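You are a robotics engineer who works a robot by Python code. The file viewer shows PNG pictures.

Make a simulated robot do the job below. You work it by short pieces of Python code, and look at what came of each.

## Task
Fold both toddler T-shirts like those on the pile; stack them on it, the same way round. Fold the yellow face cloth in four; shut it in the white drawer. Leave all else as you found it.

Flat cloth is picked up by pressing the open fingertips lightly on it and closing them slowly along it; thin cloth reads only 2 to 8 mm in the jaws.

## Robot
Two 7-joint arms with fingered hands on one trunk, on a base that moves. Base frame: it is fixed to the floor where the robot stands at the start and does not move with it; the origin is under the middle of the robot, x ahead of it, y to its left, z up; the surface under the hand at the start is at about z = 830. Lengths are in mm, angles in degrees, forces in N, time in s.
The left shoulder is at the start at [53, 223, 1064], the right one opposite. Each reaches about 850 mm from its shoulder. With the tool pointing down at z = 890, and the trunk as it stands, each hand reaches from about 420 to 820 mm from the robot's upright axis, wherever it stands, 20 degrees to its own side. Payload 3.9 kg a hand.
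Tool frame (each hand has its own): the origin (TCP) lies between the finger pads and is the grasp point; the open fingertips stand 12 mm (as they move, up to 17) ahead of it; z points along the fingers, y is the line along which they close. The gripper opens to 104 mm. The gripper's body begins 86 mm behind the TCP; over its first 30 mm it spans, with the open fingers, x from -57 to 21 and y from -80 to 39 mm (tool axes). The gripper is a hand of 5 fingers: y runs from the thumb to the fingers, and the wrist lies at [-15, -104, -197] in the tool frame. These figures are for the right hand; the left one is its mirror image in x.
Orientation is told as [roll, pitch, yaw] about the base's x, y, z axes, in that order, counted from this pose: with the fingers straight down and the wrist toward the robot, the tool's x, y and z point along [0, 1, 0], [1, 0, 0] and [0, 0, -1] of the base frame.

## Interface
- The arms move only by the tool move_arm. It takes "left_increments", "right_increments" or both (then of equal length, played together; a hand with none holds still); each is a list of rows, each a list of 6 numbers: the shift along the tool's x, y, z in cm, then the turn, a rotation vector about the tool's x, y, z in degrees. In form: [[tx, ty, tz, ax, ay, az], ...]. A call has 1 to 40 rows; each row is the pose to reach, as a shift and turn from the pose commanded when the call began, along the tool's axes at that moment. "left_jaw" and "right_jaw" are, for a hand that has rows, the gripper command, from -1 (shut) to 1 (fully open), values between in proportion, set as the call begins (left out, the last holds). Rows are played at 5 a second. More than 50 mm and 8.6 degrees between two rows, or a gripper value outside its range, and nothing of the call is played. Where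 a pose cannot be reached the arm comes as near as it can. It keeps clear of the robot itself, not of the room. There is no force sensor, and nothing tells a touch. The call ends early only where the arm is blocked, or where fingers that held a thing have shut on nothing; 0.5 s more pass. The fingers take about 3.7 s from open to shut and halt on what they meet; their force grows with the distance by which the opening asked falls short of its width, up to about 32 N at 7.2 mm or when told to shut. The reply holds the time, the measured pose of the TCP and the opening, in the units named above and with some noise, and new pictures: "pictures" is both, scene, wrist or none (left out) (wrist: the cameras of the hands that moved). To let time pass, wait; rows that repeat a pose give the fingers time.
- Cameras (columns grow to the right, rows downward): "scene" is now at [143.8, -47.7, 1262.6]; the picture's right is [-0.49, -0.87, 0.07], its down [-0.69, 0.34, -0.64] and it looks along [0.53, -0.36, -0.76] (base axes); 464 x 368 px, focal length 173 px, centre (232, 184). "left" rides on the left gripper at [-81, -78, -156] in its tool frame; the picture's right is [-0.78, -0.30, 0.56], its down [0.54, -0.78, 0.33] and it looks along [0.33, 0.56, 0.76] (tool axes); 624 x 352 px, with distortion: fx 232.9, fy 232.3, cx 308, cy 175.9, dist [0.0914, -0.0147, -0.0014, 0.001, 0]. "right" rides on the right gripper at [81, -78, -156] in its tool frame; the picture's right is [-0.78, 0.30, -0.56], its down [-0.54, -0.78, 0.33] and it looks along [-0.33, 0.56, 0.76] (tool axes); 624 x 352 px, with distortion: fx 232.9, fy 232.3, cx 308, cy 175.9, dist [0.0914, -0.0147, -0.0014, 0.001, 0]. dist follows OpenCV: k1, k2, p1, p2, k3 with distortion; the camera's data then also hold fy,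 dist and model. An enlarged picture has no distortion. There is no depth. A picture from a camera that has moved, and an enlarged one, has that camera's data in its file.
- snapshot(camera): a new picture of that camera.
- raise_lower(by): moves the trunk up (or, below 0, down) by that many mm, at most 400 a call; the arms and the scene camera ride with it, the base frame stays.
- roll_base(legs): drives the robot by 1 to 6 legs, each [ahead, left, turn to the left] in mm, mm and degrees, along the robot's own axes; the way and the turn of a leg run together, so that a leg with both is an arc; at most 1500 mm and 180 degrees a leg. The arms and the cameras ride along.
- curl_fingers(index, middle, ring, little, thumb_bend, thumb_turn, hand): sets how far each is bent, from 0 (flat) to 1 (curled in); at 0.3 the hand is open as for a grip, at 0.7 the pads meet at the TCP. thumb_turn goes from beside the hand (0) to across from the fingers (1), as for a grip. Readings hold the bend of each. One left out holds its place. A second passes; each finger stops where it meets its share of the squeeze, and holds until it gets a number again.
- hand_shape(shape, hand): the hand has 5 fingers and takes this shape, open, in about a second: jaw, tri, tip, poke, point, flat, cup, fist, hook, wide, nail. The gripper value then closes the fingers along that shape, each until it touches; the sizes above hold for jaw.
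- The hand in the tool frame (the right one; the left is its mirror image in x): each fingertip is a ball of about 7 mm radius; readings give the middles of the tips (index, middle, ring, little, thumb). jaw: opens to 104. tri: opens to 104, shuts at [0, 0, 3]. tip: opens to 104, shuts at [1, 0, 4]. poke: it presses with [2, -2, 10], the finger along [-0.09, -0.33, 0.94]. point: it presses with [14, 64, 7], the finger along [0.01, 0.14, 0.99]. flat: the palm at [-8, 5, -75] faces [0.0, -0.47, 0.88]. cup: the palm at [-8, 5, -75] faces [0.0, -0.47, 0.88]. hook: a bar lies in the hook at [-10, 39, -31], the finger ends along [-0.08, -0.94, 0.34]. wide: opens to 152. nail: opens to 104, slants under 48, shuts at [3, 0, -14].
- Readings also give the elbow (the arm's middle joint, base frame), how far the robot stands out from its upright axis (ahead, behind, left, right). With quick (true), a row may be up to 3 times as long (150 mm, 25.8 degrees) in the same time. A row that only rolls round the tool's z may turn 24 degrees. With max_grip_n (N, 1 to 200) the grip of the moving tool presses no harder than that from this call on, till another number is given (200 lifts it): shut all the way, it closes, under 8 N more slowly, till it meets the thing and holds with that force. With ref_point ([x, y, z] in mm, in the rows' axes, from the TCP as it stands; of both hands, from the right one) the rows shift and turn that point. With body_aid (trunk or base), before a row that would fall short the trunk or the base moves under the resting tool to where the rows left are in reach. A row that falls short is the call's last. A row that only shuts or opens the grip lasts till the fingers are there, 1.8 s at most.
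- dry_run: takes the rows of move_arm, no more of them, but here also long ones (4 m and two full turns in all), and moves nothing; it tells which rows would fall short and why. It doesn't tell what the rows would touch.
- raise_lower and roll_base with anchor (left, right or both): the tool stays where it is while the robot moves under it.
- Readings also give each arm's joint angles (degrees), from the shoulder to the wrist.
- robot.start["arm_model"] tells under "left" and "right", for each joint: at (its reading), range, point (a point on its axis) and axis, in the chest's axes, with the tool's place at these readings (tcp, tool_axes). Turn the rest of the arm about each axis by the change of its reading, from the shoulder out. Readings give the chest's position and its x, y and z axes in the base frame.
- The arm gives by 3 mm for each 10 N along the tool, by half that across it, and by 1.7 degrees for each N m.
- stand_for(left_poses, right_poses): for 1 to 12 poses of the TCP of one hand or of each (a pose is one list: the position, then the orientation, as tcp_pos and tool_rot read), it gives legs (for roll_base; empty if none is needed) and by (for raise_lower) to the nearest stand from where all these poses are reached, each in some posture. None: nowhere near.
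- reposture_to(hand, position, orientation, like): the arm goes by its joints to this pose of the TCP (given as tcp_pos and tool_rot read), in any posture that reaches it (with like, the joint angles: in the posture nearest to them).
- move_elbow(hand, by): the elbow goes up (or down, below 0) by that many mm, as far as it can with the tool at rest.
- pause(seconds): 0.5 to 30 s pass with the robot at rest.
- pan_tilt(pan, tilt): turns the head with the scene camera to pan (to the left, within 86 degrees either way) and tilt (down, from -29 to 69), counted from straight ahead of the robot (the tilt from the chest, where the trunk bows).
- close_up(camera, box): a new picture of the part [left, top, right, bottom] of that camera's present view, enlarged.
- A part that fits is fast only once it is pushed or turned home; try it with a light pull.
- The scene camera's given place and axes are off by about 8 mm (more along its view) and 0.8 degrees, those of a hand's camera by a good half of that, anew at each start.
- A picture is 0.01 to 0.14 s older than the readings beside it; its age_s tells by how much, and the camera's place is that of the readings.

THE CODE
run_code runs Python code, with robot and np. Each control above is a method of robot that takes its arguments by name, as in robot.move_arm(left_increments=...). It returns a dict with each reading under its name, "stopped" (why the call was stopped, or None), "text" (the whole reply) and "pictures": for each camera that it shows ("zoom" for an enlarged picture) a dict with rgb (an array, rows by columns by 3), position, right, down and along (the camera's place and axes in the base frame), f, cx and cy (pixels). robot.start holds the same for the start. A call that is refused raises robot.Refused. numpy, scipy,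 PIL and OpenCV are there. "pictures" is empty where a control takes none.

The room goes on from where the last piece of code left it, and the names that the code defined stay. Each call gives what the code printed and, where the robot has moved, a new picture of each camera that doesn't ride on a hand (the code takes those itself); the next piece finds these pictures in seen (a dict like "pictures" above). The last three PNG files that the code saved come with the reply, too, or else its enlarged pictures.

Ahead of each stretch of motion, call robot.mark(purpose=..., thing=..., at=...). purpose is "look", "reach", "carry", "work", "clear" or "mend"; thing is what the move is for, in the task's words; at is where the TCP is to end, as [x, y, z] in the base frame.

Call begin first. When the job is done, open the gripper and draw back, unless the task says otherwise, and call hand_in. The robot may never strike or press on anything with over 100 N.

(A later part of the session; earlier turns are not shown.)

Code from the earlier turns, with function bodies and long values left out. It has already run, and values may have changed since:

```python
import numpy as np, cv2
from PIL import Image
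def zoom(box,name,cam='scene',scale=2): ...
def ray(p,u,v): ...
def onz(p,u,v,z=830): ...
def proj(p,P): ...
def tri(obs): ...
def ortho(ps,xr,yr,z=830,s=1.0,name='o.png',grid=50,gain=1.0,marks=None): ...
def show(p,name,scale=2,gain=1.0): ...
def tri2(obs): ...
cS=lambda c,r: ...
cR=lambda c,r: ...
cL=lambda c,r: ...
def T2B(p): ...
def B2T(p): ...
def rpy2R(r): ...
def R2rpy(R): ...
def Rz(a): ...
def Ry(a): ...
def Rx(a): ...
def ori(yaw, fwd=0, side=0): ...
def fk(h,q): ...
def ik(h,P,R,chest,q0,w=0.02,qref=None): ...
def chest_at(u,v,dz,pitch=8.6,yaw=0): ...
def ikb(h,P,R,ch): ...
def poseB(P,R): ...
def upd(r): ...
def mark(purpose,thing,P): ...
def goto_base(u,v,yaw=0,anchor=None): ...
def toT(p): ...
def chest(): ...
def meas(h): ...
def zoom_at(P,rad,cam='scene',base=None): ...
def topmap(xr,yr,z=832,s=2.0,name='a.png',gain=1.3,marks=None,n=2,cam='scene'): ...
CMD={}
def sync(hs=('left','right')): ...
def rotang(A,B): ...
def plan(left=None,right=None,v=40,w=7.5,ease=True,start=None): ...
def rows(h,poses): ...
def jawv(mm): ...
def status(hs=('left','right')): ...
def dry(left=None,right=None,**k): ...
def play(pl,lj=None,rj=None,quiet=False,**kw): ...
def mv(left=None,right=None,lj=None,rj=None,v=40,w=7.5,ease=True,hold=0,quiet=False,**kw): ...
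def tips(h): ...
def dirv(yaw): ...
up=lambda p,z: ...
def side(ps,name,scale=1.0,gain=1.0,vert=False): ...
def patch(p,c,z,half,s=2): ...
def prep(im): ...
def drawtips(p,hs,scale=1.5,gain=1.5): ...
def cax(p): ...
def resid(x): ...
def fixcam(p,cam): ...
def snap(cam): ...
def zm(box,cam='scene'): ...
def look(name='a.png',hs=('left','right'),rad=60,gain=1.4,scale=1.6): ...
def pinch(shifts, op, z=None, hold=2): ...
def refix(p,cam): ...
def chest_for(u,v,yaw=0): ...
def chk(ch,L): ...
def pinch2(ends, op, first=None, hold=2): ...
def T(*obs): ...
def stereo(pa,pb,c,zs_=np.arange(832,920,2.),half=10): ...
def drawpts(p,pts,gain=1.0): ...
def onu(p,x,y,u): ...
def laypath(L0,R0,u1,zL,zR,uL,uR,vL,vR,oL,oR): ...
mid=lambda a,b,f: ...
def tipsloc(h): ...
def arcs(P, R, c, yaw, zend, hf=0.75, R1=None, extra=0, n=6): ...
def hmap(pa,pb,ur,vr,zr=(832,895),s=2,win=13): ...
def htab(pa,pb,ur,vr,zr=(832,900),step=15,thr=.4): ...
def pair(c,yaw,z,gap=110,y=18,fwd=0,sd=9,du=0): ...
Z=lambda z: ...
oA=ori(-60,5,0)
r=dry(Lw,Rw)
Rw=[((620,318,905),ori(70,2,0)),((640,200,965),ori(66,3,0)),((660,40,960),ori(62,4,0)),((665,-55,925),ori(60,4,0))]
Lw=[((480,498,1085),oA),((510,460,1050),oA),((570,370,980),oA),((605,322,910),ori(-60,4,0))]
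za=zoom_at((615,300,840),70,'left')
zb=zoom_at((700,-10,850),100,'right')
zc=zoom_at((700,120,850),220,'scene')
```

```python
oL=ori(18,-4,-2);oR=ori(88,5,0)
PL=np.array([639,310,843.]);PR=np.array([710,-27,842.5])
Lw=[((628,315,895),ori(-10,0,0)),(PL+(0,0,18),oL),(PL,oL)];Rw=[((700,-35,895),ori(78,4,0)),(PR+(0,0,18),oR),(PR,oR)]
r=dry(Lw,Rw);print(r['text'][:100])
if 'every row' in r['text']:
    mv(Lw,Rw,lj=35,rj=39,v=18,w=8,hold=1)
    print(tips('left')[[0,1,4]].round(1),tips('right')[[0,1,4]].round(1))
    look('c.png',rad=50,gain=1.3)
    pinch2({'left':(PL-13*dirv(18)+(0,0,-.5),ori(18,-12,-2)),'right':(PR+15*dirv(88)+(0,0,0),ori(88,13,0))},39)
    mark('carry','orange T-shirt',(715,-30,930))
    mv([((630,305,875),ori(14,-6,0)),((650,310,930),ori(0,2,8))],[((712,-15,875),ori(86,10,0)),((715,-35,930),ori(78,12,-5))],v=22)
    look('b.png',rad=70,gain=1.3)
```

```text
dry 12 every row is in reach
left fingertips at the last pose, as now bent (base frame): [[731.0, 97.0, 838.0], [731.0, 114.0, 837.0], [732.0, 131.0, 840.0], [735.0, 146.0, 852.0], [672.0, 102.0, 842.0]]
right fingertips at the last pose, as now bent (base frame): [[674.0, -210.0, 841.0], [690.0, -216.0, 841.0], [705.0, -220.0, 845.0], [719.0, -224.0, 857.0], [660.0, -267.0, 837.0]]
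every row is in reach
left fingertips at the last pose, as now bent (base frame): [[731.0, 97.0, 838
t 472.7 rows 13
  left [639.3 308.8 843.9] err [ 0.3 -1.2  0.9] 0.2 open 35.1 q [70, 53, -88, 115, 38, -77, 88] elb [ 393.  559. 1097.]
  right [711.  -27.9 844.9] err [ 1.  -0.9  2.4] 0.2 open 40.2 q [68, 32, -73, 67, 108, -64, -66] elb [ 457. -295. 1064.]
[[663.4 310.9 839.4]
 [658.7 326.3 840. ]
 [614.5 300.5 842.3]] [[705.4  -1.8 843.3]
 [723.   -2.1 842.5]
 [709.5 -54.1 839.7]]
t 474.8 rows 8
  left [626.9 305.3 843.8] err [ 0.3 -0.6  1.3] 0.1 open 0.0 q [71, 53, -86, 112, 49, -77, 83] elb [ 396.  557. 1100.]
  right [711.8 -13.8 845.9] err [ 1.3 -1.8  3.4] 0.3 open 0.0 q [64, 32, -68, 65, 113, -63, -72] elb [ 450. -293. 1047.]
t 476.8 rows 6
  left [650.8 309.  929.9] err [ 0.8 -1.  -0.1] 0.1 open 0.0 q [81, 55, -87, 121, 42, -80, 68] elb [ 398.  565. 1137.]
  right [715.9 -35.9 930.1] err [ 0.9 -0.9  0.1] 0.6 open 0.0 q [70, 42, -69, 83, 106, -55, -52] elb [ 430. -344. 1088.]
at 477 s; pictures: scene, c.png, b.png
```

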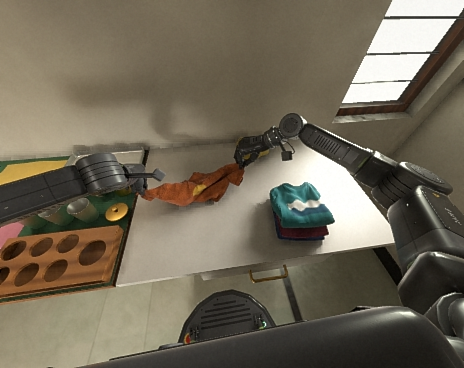

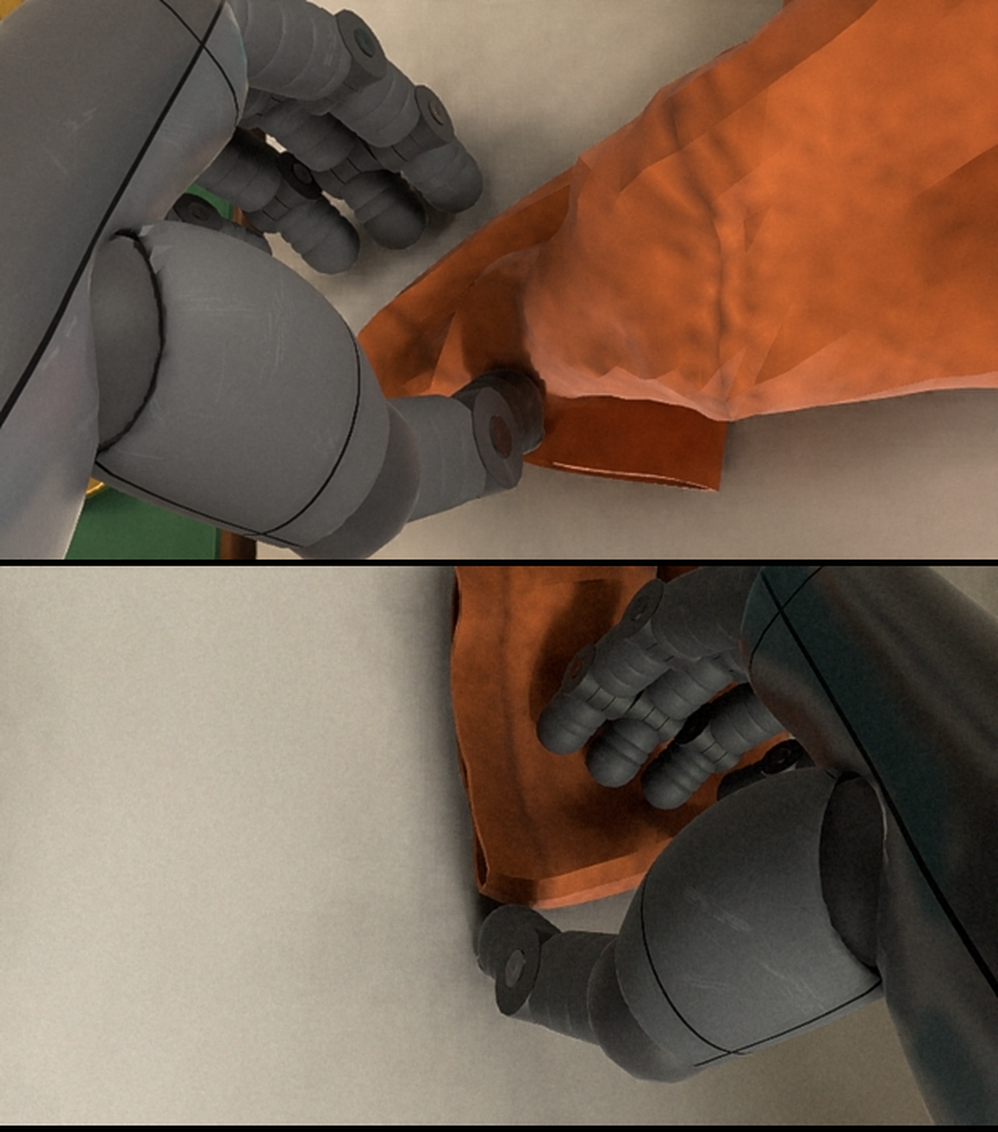

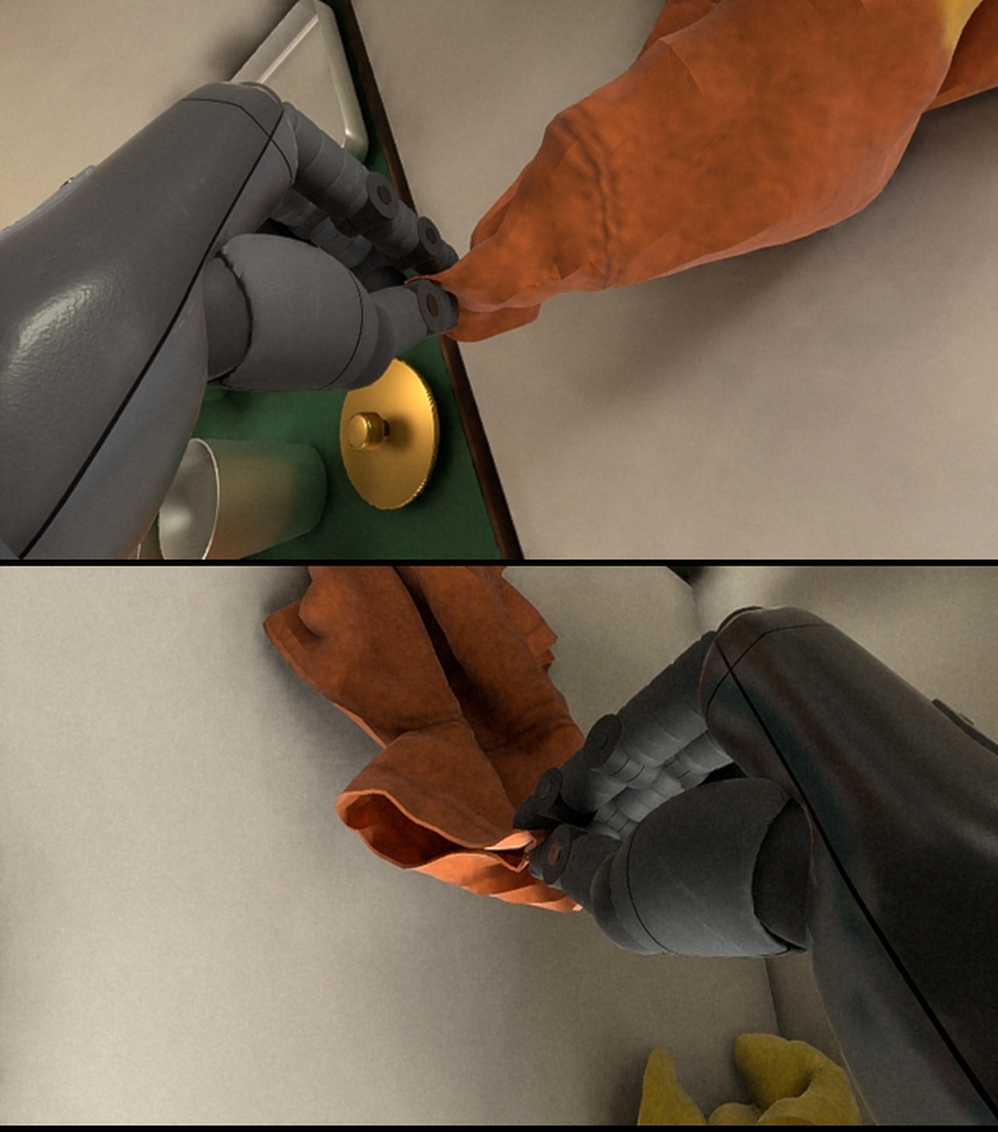

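```python
oL0=ori(-40,26,30);oR0=ori(48,38,-22)
Lw=[((700,312,1040),ori(-14,10,16)),((770,315,1160),ori(-28,18,24)),((820,318,1255),oL0)]
Rw=[((745,-55,1040),ori(68,20,-11)),((790,-68,1160),ori(58,29,-17)),((820,-74,1255),oR0)]
r=dry(Lw,Rw);print(r['text'][:100])
if 'every row' in r['text']:
    mark('work','orange T-shirt',Rw[-1][0])
    mv(Lw,Rw,v=35,hold=2)
    z2=zm([100,20,320,220],'scene');show(z2,'a.png',2.0,1.4)
    look('b.png',rad=150,gain=1.3)
```

```text
dry 11 every row is in reach
left fingertips at the last pose, as now bent (base frame): [[878.0, 47.0, 1251.0], [887.0, 62.0, 1260.0], [894.0, 73.0, 1267.0], [896.0, 82.0, 1285.0], [875.0, 61.0, 1249.0]]
right fingertips at the last pose, as now bent (base frame): [[762.0, -311.0, 1252.0], [768.0, -330.0, 1257.0], [767.0, -343.0, 1263.0], [764.0, -356.0, 1277.0], [759.0, -321.0, 1252.0]]
every row is in reach
left fingertips at the last pose, as now bent (base frame): [[878.0, 47.0, 125
t 484.2 rows 14
  left [ 820.2  315.9 1255.5] err [ 0.2 -2.1  0.5] 0.1 open 0.0 q [106, 47, -74, 88, 65, -55, 4] elb [ 423.  536. 1237.]
  right [ 821.1  -76.1 1255.3] err [ 1.1 -2.1  0.3] 0.4 open 0.0 q [96, 45, -66, 88, 71, -41, 1] elb [ 433. -356. 1201.]
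at 485 s; pictures: scene, a.png, b.png
```

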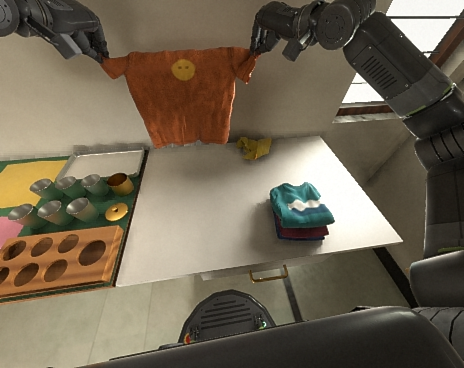

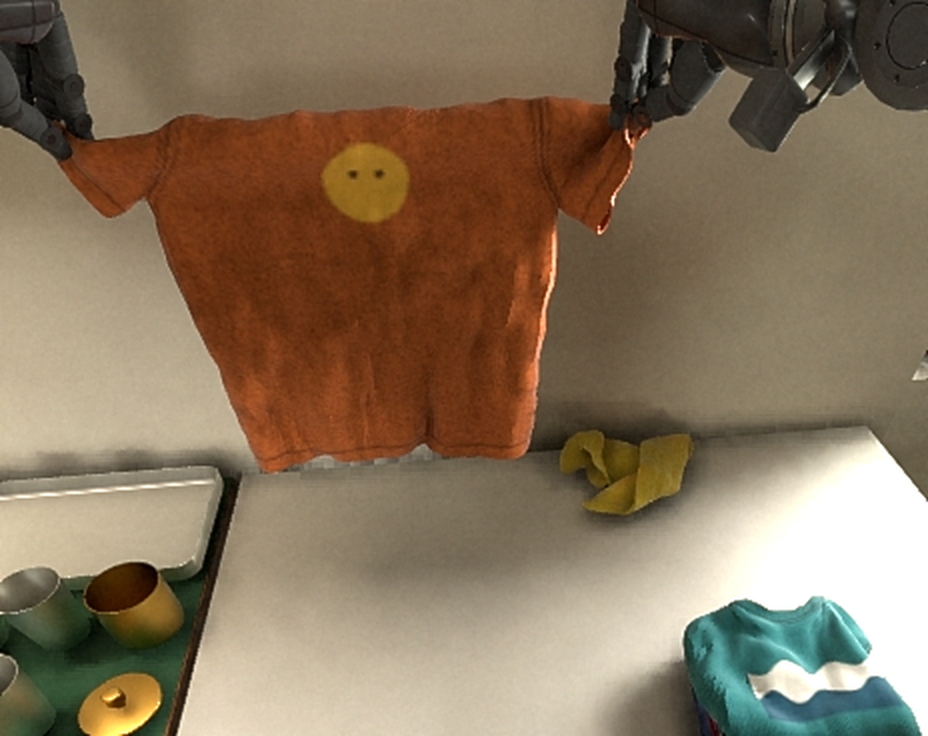

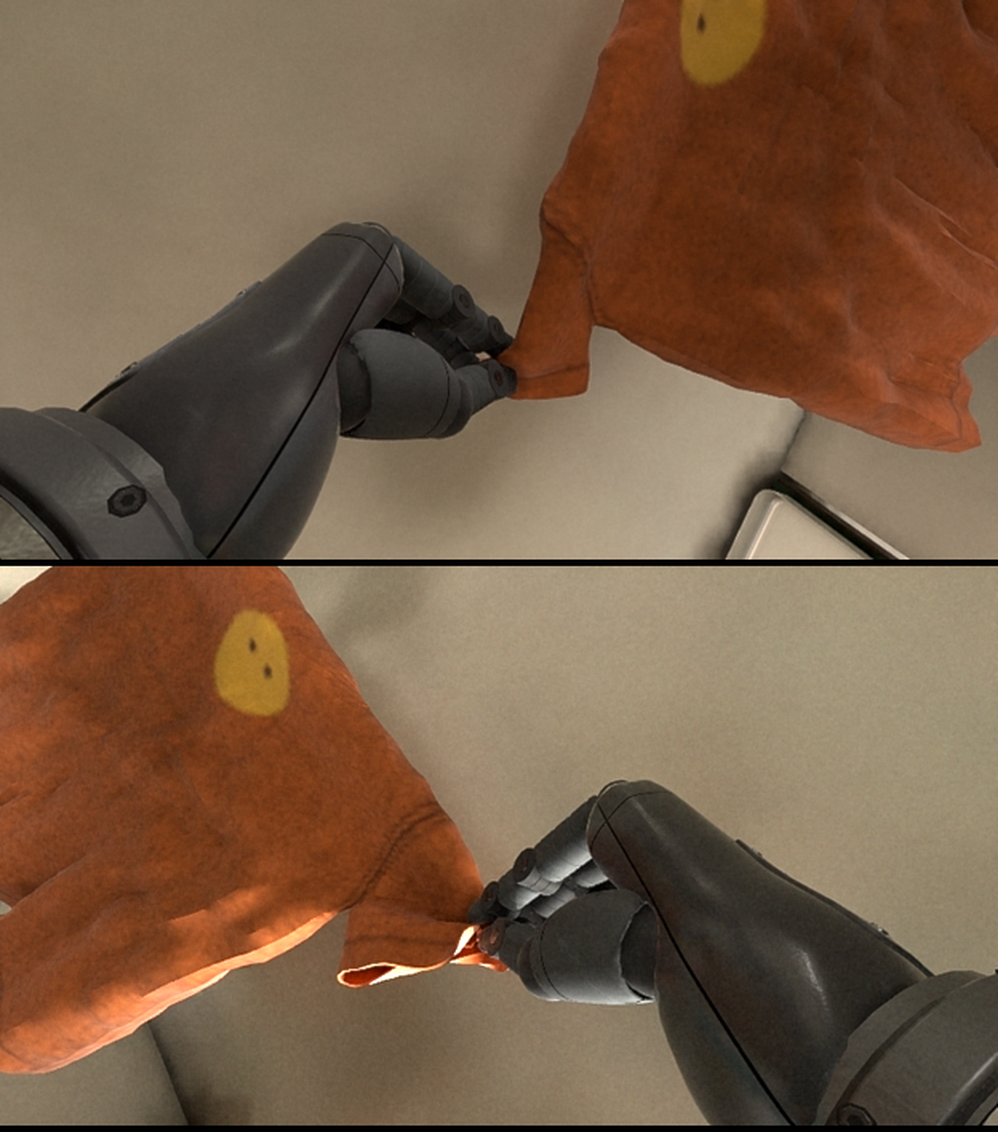

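```python
for n_,(x,y) in dict(hemL=(265,470),hemR=(528,457),pr=(366,183),armL=(150,200),armR=(557,208)).items():
    print(n_,onu(z2,x/2,y/2,820).round())
oL,oR=ori(-45,18,22),ori(55,22,-18)
path=[(890,1205),(903,1132),(830,1064),(705,950),(630,888),(590,858)]
fs=[0,0,0,.6,1,1]
Lw=[((u,316,z),mid(oL0,oL,f)) for (u,z),f in zip(path,fs)];Rw=[((u,-72,z),mid(oR0,oR,f)) for (u,z),f in zip(path,fs)]
r=dry(Lw,Rw);print(r['text'][:200])
if 'every row' in r['text']:
    mark('work','orange T-shirt',Rw[-1][0])
    mv(Lw,Rw,v=26)
    ps=topmap((394,987),(-200,380),835,1.5,'a.png',gain=1.2)
    look('b.png',rad=130,gain=1.2)
```

```text
hemL [820. 276. 968.]
hemR [820.   3. 956.]
pr [ 820.  123. 1219.]
armL [ 820.  278. 1214.]
armR [ 820.  -23. 1196.]
dry 16 every row is in reach
left fingertips at the last pose, as now bent (base frame): [[657.0, 114.0, 853.0], [670.0, 128.0, 861.0], [679.0, 137.0, 867.0], [686.0, 145.0, 885.0], [656.0, 128.0, 852.0]]
right fingertips at the last pose, as now bent (base frame): [[543.0, -239.0, 853.0], [552.0, -256.0, 858.0], [555.0, -269.0, 866.0], [558.0, -280.0, 881.0], [541.0, -248.0, 856.0]]
every row is in reach
left fingertips at the last pose, as now bent (base frame): [[657.0, 114.0, 853.0], [670.0, 128.0, 861.0], [679.0, 137.0, 867.0], [686.0, 145.0, 885.0], [656.0, 128.0, 852.0]]
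ri
t 490.8 rows 24
  left [589.3 315.  859.3] err [-0.7 -1.   1.3] 0.2 open 0.0 q [46, 74, -77, 130, 1, -35, 48] elb [ 271.  620. 1102.]
  right [589.4 -73.3 858.8] err [-0.6 -1.3  0.8] 0.3 open 0.0 q [32, 65, -60, 126, 19, -28, 24] elb [ 277. -425. 1047.]
at 491 s; pictures: scene, a.png, b.png
```

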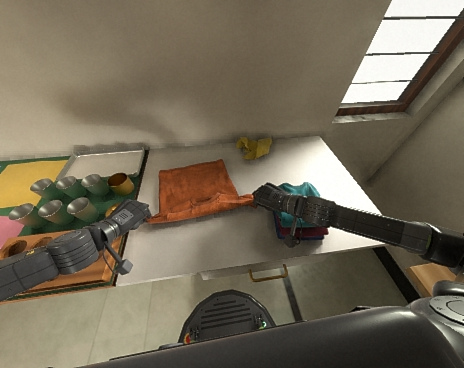

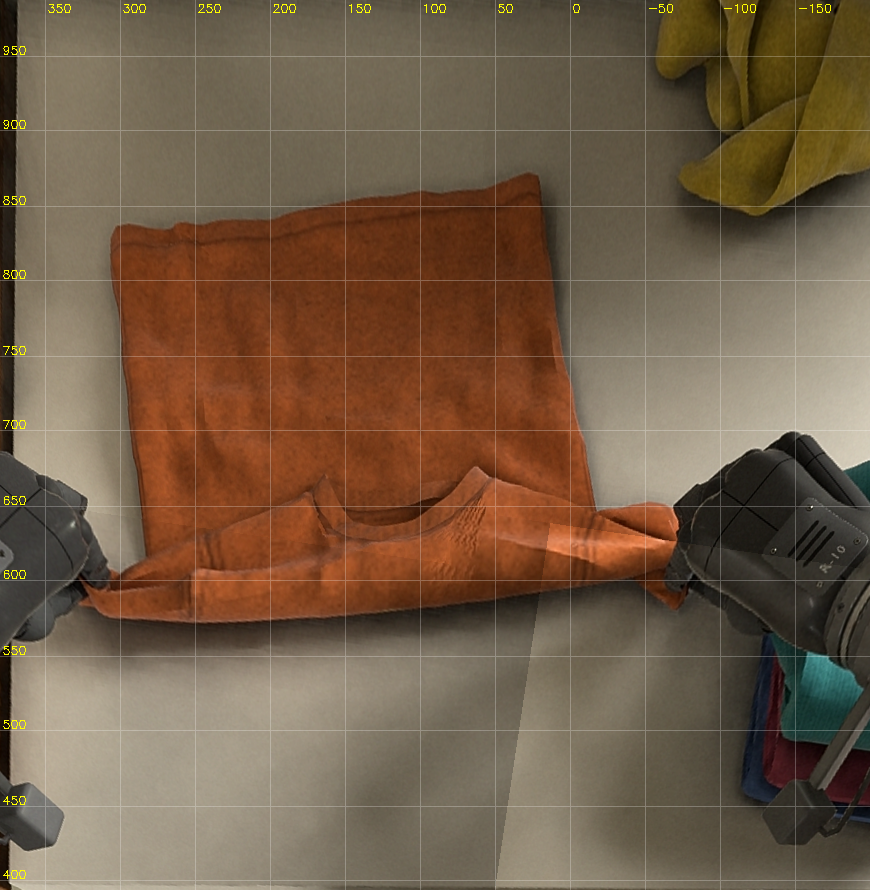

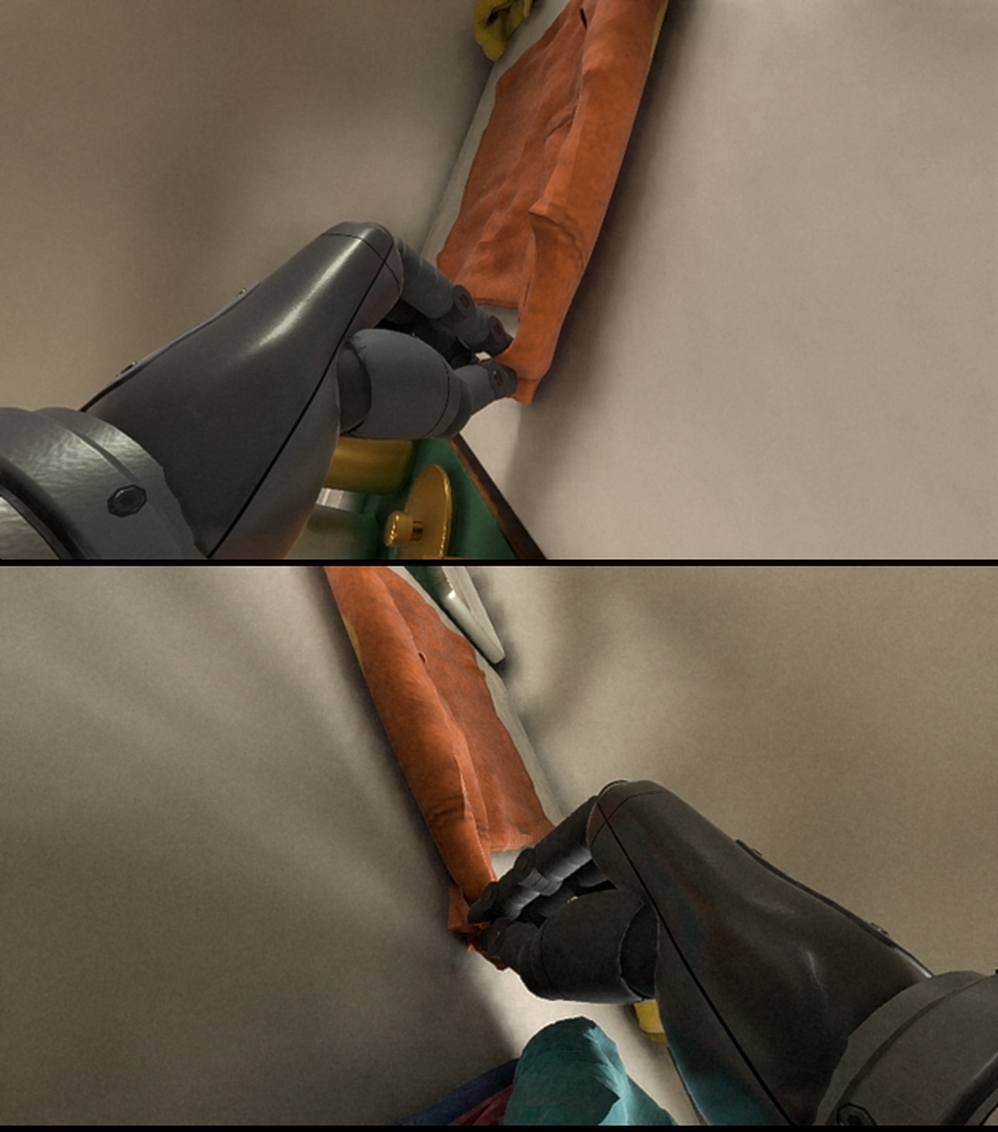

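```python
oL,oR=ori(-50,8,12),ori(60,6,-8)
mv([((578,314,856),oL)],[((540,-70,856),oR)],v=12,quiet=True)
mark('reach','orange T-shirt collar end',(675,120,868))
play({'left':[CMD['left']]*4,'right':[CMD['right']]*4},lj=36,rj=36,quiet=True)
oLp=ori(-60,0,0);oRs=ori(80,0,7)
Lw=[((560,314,862),oL),((562,312,905),oL),((690,260,935),ori(-55,4,4)),((785,150,905),oLp),((788,138,868),oLp)]
Rw=[((522,-68,862),oR),((524,-62,905),oR),((570,-20,940),ori(68,3,0)),((655,80,915),oRs),((672,112,880),oRs)]
r=dry(Lw,Rw);print(r['text'][:100])
mv(Lw[:2],Rw[:2],v=20,quiet=True)
mv(Lw[2:],Rw[2:],lj=70,rj=84,v=32)
print(tips('left').round(1),tips('right').round(1))
ps=topmap((394,900),(-200,380),835,1.5,'a.png',gain=1.2)
look('b.png',rad=130,gain=1.2)
```

```text
dry 12 every row is in reach
left fingertips at the last pose, as now bent (base frame): [[792.0, -132.0, 864.0], [809.0, -128.0, 865.0], [826.0, -126.0, 868.0], [841.0, -124.0, 881.0], [787.0, -81.0, 865.0]]
right fingertips at the last pose, as now bent (base frame): [[681.0, -70.0, 877.0], [696.0, -77.0, 875.0], [711.0, -85.0, 876.0], [726.0, -92.0, 888.0], [663.0, -119.0, 877.0]]
every row is in reach
left fingertips at the last pose, as now bent (base frame): [[792.0, -132.0, 8
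t 500.5 rows 12
  left [788.4 137.4 868. ] err [ 0.4 -0.6  0. ] 0.0 open 69.3 q [78, 21, -84, 59, 95, -50, -29] elb [ 499.  406. 1101.]
  right [672.6 111.2 880.6] err [ 0.6 -0.8  0.6] 0.2 open 83.7 q [70, 19, -73, 74, 92, -64, -31] elb [ 487. -224. 1064.]
[[804.4  98.6 863.8]
 [818.9 106.4 863.8]
 [833.6 114.  866.6]
 [845.7 122.1 880.4]
 [766.5 175.1 865.5]] [[674.7 160.1 877.3]
 [692.2 157.5 875. ]
 [708.  154.9 877.5]
 [725.2 153.1 890.5]
 [664.3  60.4 877.7]]
at 500 s; pictures: scene, a.png, b.png
```

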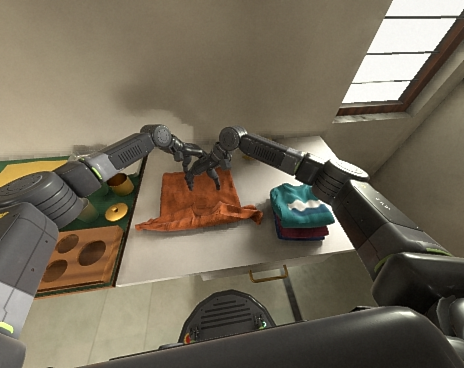

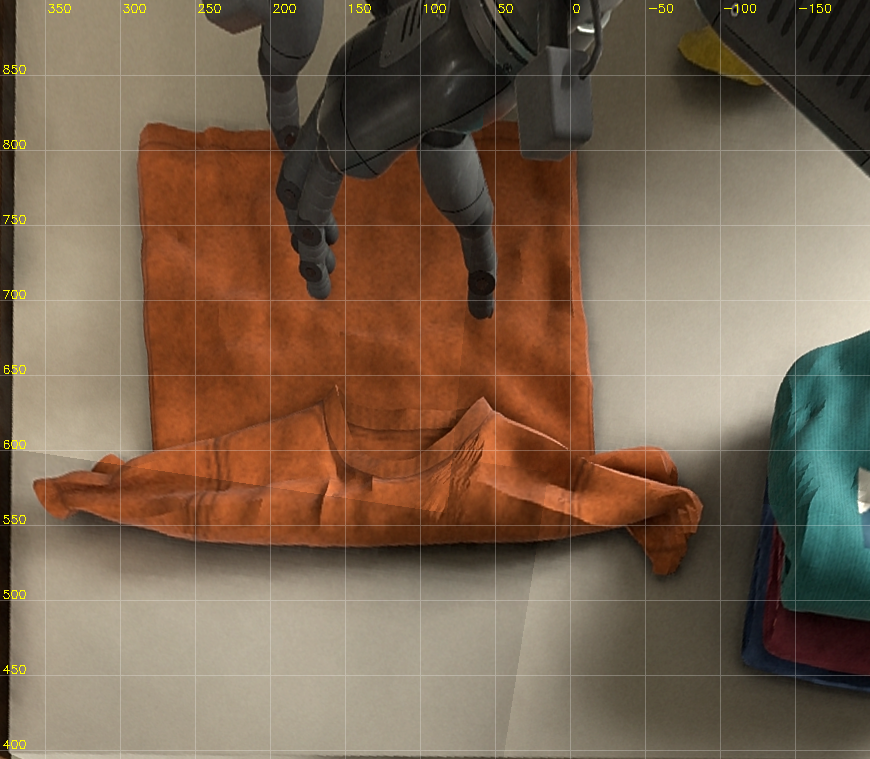

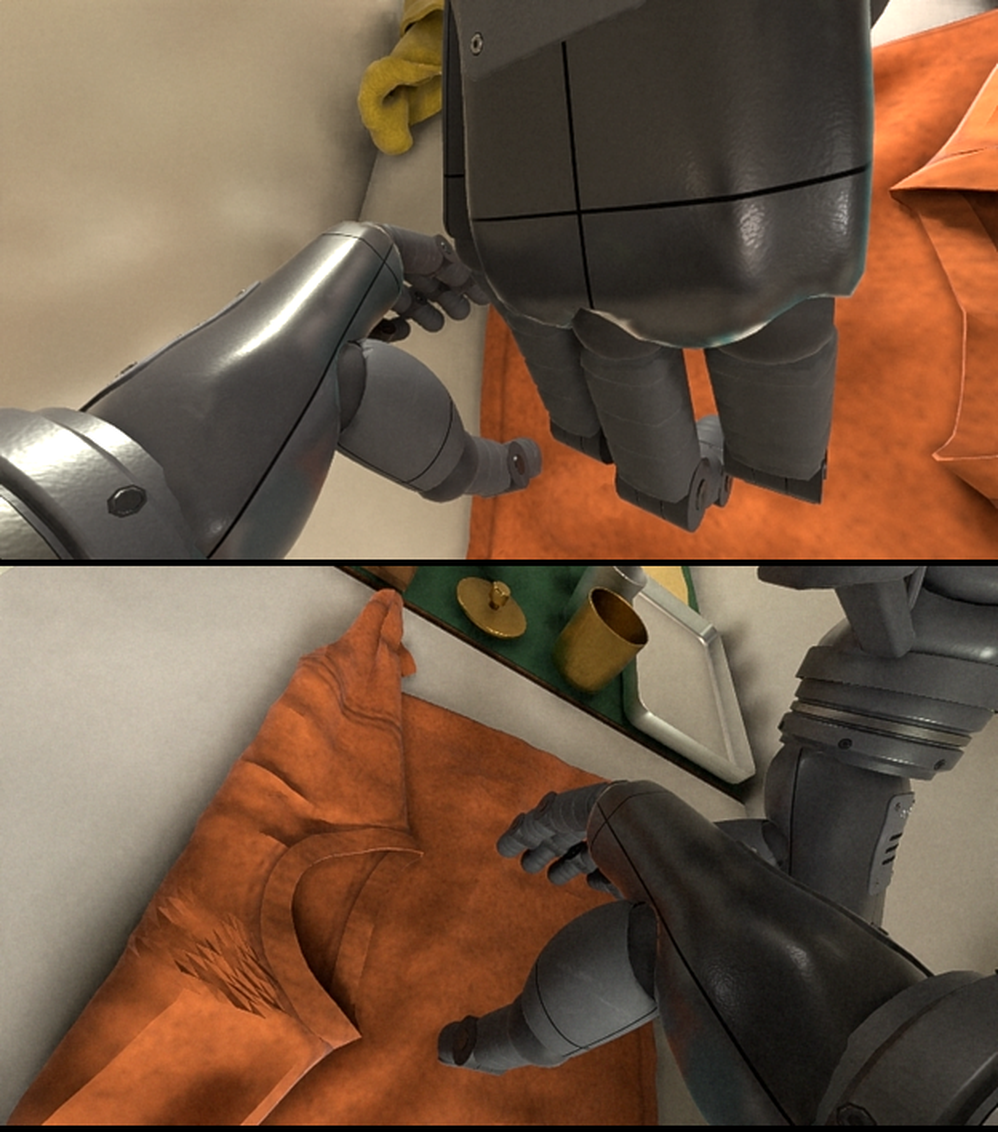

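```python
mark('work','orange T-shirt collar end',(420,128,850))
oRs=ori(84,0,7)
Lw=[((776,138,852),oLp),((772,138,844.5),oLp),((774,138,844.5),oLp),((778,138,844.5),oLp),((782,138,844.5),oLp),((782,138,844.5),oLp),((780,150,895),oLp)]
Rw=[((660,113,860),oRs),((655,114,849),oRs),((615,115,849),oRs),((545,120,852),ori(84,0,10)),((470,126,852),ori(84,0,13)),((418,128,851),ori(84,0,15)),((418,110,905),ori(82,0,15))]
r=dry(Lw,Rw);print(r['text'][:60])
if 'every row' in r['text']:
    mv(Lw,Rw,rj=100,v=17)
    look('b.png',rad=160,gain=1.2)
    ps=topmap((340,900),(-200,380),835,1.5,'a.png',gain=1.2)
```

```text
dry 10 every row is in reach
left fingertips at the last pose, as now bent (base frame): [[792.0, -135.0, 891.0], [809.0, -131.0, 891.0], [825.0, -128.0, 894.0], [839.0, -124.0, 907.0], [780.0, -50.0, 892.0]]
right fingertips at the last pose, as now bent (base frame): [[446.0, 25.0, 903.0], [462.0, 19.0, 899.0], [477.0, 11.0, 898.0], [494.0, 4.0, 909.0], [409.0, -67.0, 902.0]]
every row is in reach
left fingertips at the last pose, as n
t 505.3 rows 21
  left [780.1 149.  895.6] err [ 0.1 -1.   0.6] 0.0 open 69.0 q [80, 24, -82, 64, 94, -53, -26] elb [ 494.  425. 1111.]
  right [418.9 109.3 906.1] err [ 0.9 -0.7  1.1] 0.2 open 100.8 q [64, 34, -78, 127, 78, -62, 10] elb [ 444. -303. 1046.]
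at 505 s; pictures: scene, b.png, a.png
```

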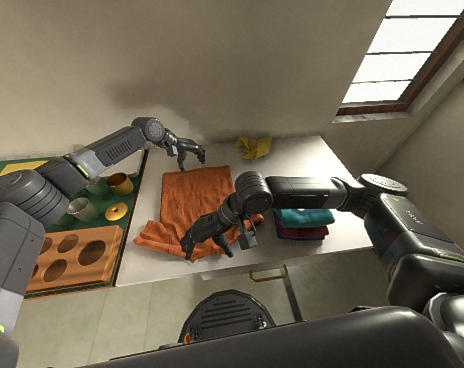

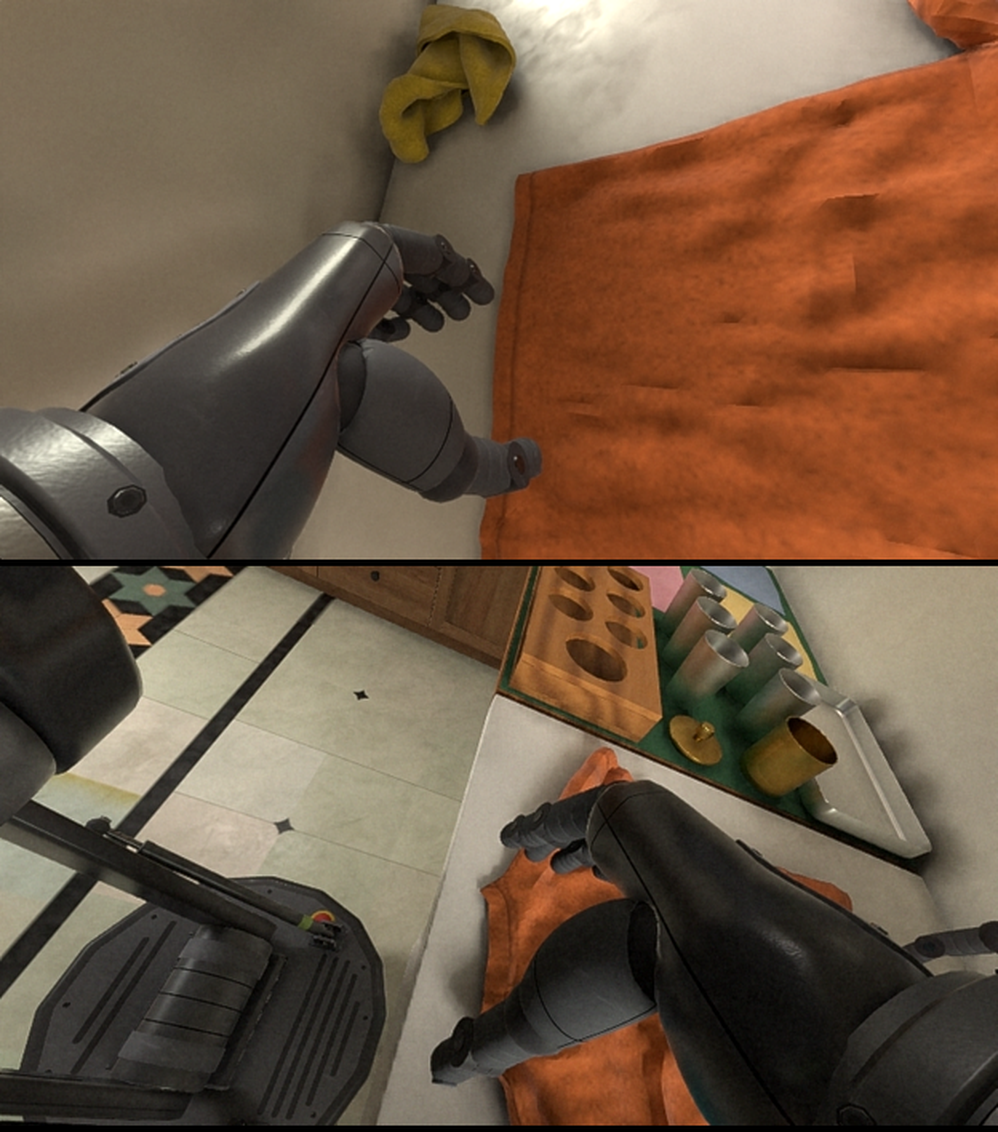

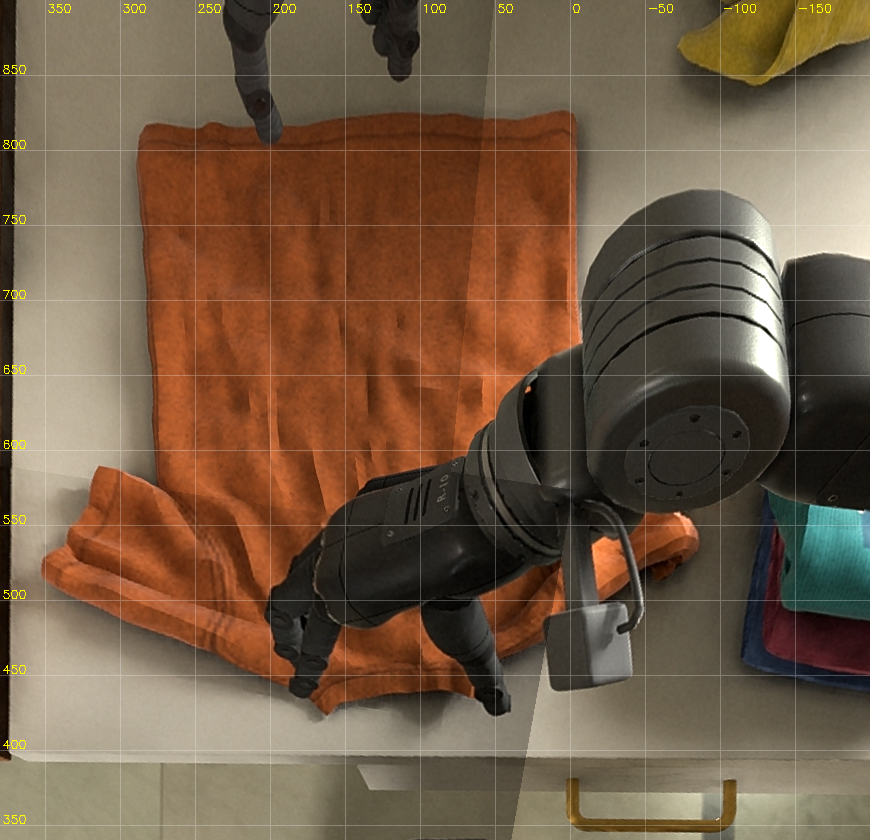

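```python
oF=ori(-72,4,0);oN=ori(72,-2,0)
mark('reach','orange T-shirt left side',(535,325,880))
Lw=[((790,230,905),ori(-66,2,0)),((795,277,880),oF)]
Rw=[((470,230,925),ori(78,0,6)),((532,322,888),oN)]
zl0=snap('left')
mv(Lw,Rw,lj=34,rj=40,v=35)
za=zoom_at((795,275,838),50,'left');zb=zoom_at((535,320,838),70,'right')
ortho([za],(730,860),(220,350),838,4,'b.png',gain=1.2);ortho([zb],(470,600),(250,380),838,4,'c.png',gain=1.2)
side([np.array(Image.open('b.png').convert('RGB')),np.array(Image.open('c.png').convert('RGB'))],'b.png',1,1)
print(tips('left').round(),tips('right').round())
zc=zoom_at((520,0,840),130,'scene');show(zc,'c.png',2,1.1)
ps=topmap((380,860),(-130,380),838,1.8,'a.png',gain=1.1)
```

```text
t 507.5 rows 9
  left [795.3 276.4 880.7] err [ 0.3 -0.6  0.7] 0.2 open 34.5 q [75, 30, -72, 48, 109, -66, -65] elb [ 476.  457. 1094.]
  right [532.5 322.  888.6] err [0.5 0.  0.6] 0.2 open 39.0 q [75, -7, -87, 85, 60, -60, 22] elb [ 501.  -79. 1080.]
[[798. 252. 878.]
 [813. 257. 878.]
 [829. 262. 882.]
 [844. 265. 895.]
 [787. 300. 876.]] [[535. 349. 883.]
 [552. 344. 883.]
 [568. 339. 888.]
 [582. 338. 899.]
 [524. 295. 886.]]
at 508 s; pictures: scene, b.png, c.png, a.png
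```

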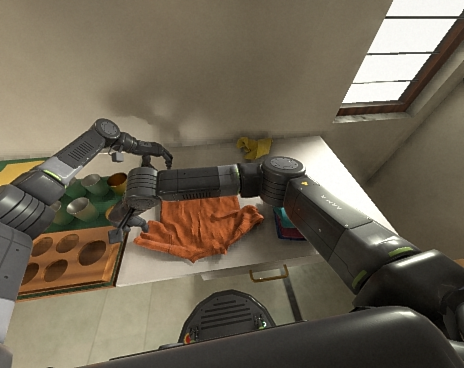

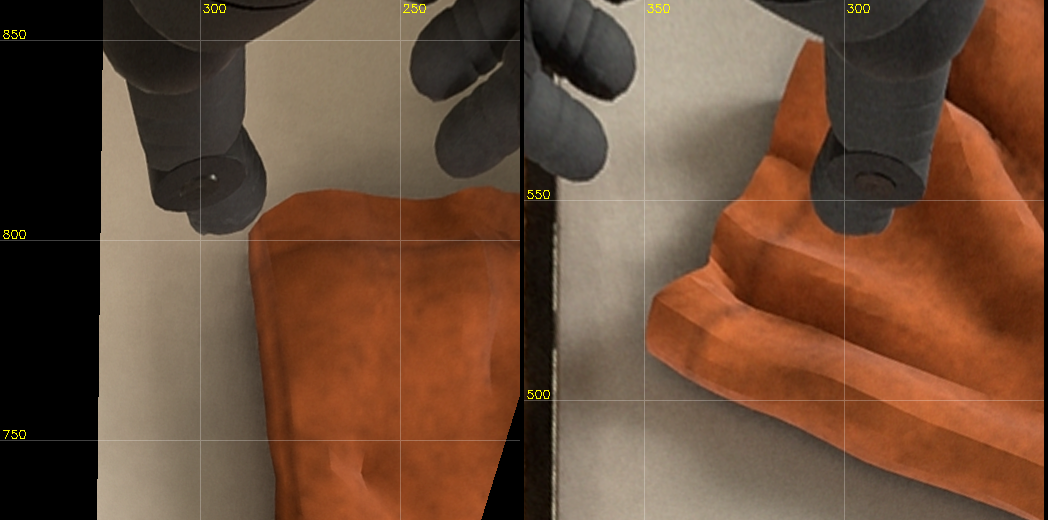

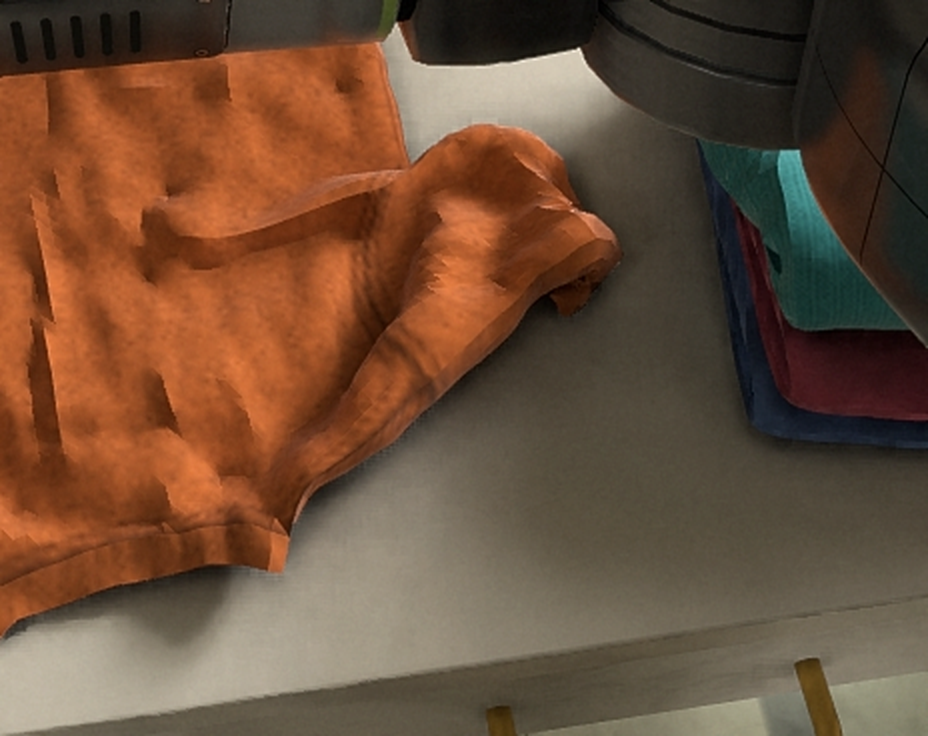

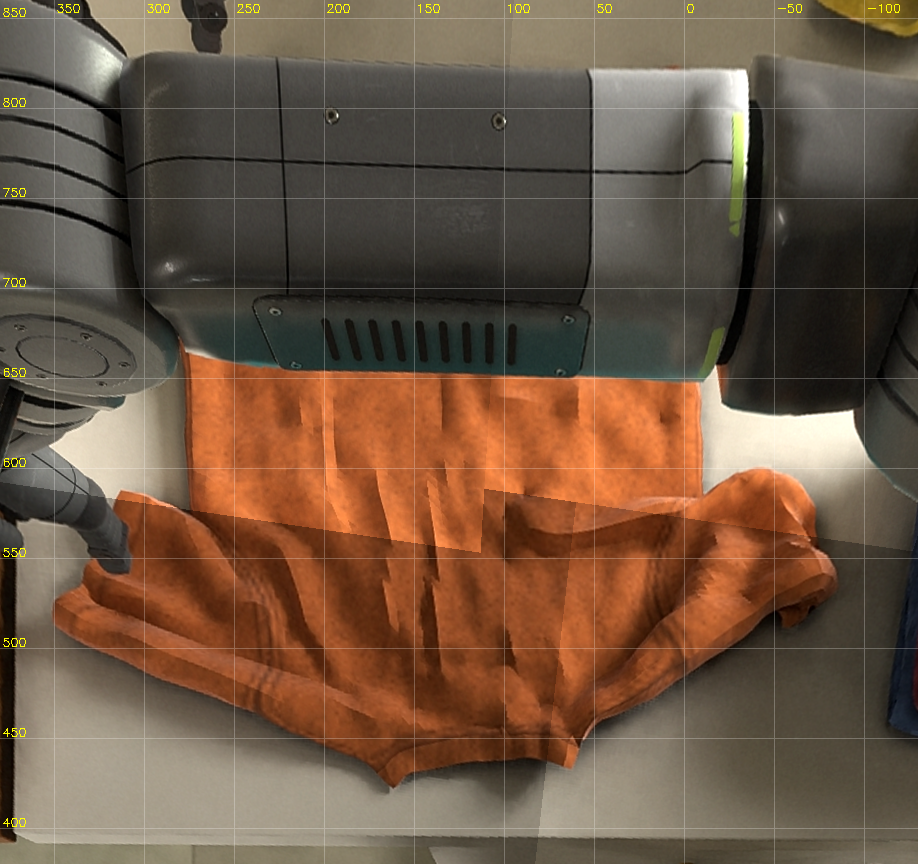

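```python
oF=ori(-72,5,0);oN=ori(72,-4,0)
PF=np.array([790,274,842.8]);PN=np.array([530,324,843.])
mv([(PF+(0,0,14),oF),(PF,oF)],[(PN+(0,0,14),oN),(PN,oN)],v=16,quiet=True)
pinch2({'left':(PF+12*dirv(-72),ori(-72,12,0)),'right':(PN-15*dirv(72),ori(72,-11,0))},40)
look('c.png',rad=50,gain=1.2)
Lw=arcs(*CMD['left'],(790,241),3,857,hf=1.0,R1=ori(-72,12,0));Rw=arcs(*CMD['right'],(525,234),3,860,hf=0.8,R1=ori(80,-5,0))
mark('work','orange T-shirt left side fold',Rw[-1][0])
mv(Lw,Rw,v=20)
look('b.png',rad=110,gain=1.2)
ps=topmap((400,860),(-100,320),840,1.8,'a.png',gain=1.1)
```

```text
t 511.2 rows 9
  left [794.2 263.5 845.1] err [0.5 0.9 2.3] 0.4 open 0.0 q [69, 29, -68, 45, 115, -62, -74] elb [ 468.  453. 1065.]
  right [526.1 310.6 844.3] err [0.7 0.8 1.3] 0.4 open 0.0 q [73, -10, -90, 79, 63, -64, 18] elb [ 493.  -61. 1070.]
t 514.6 rows 12
  left [796.1 219.8 857.9] err [ 0.1 -0.2  0.9] 0.4 open 0.0 q [69, 27, -68, 48, 112, -59, -68] elb [ 475.  440. 1067.]
  right [533.2 158.9 861.1] err [-0.1  0.2  1.1] 0.4 open 0.0 q [72, 20, -87, 106, 67, -60, 6] elb [ 486. -229. 1067.]
at 515 s; pictures: scene, c.png, b.png, a.png
```

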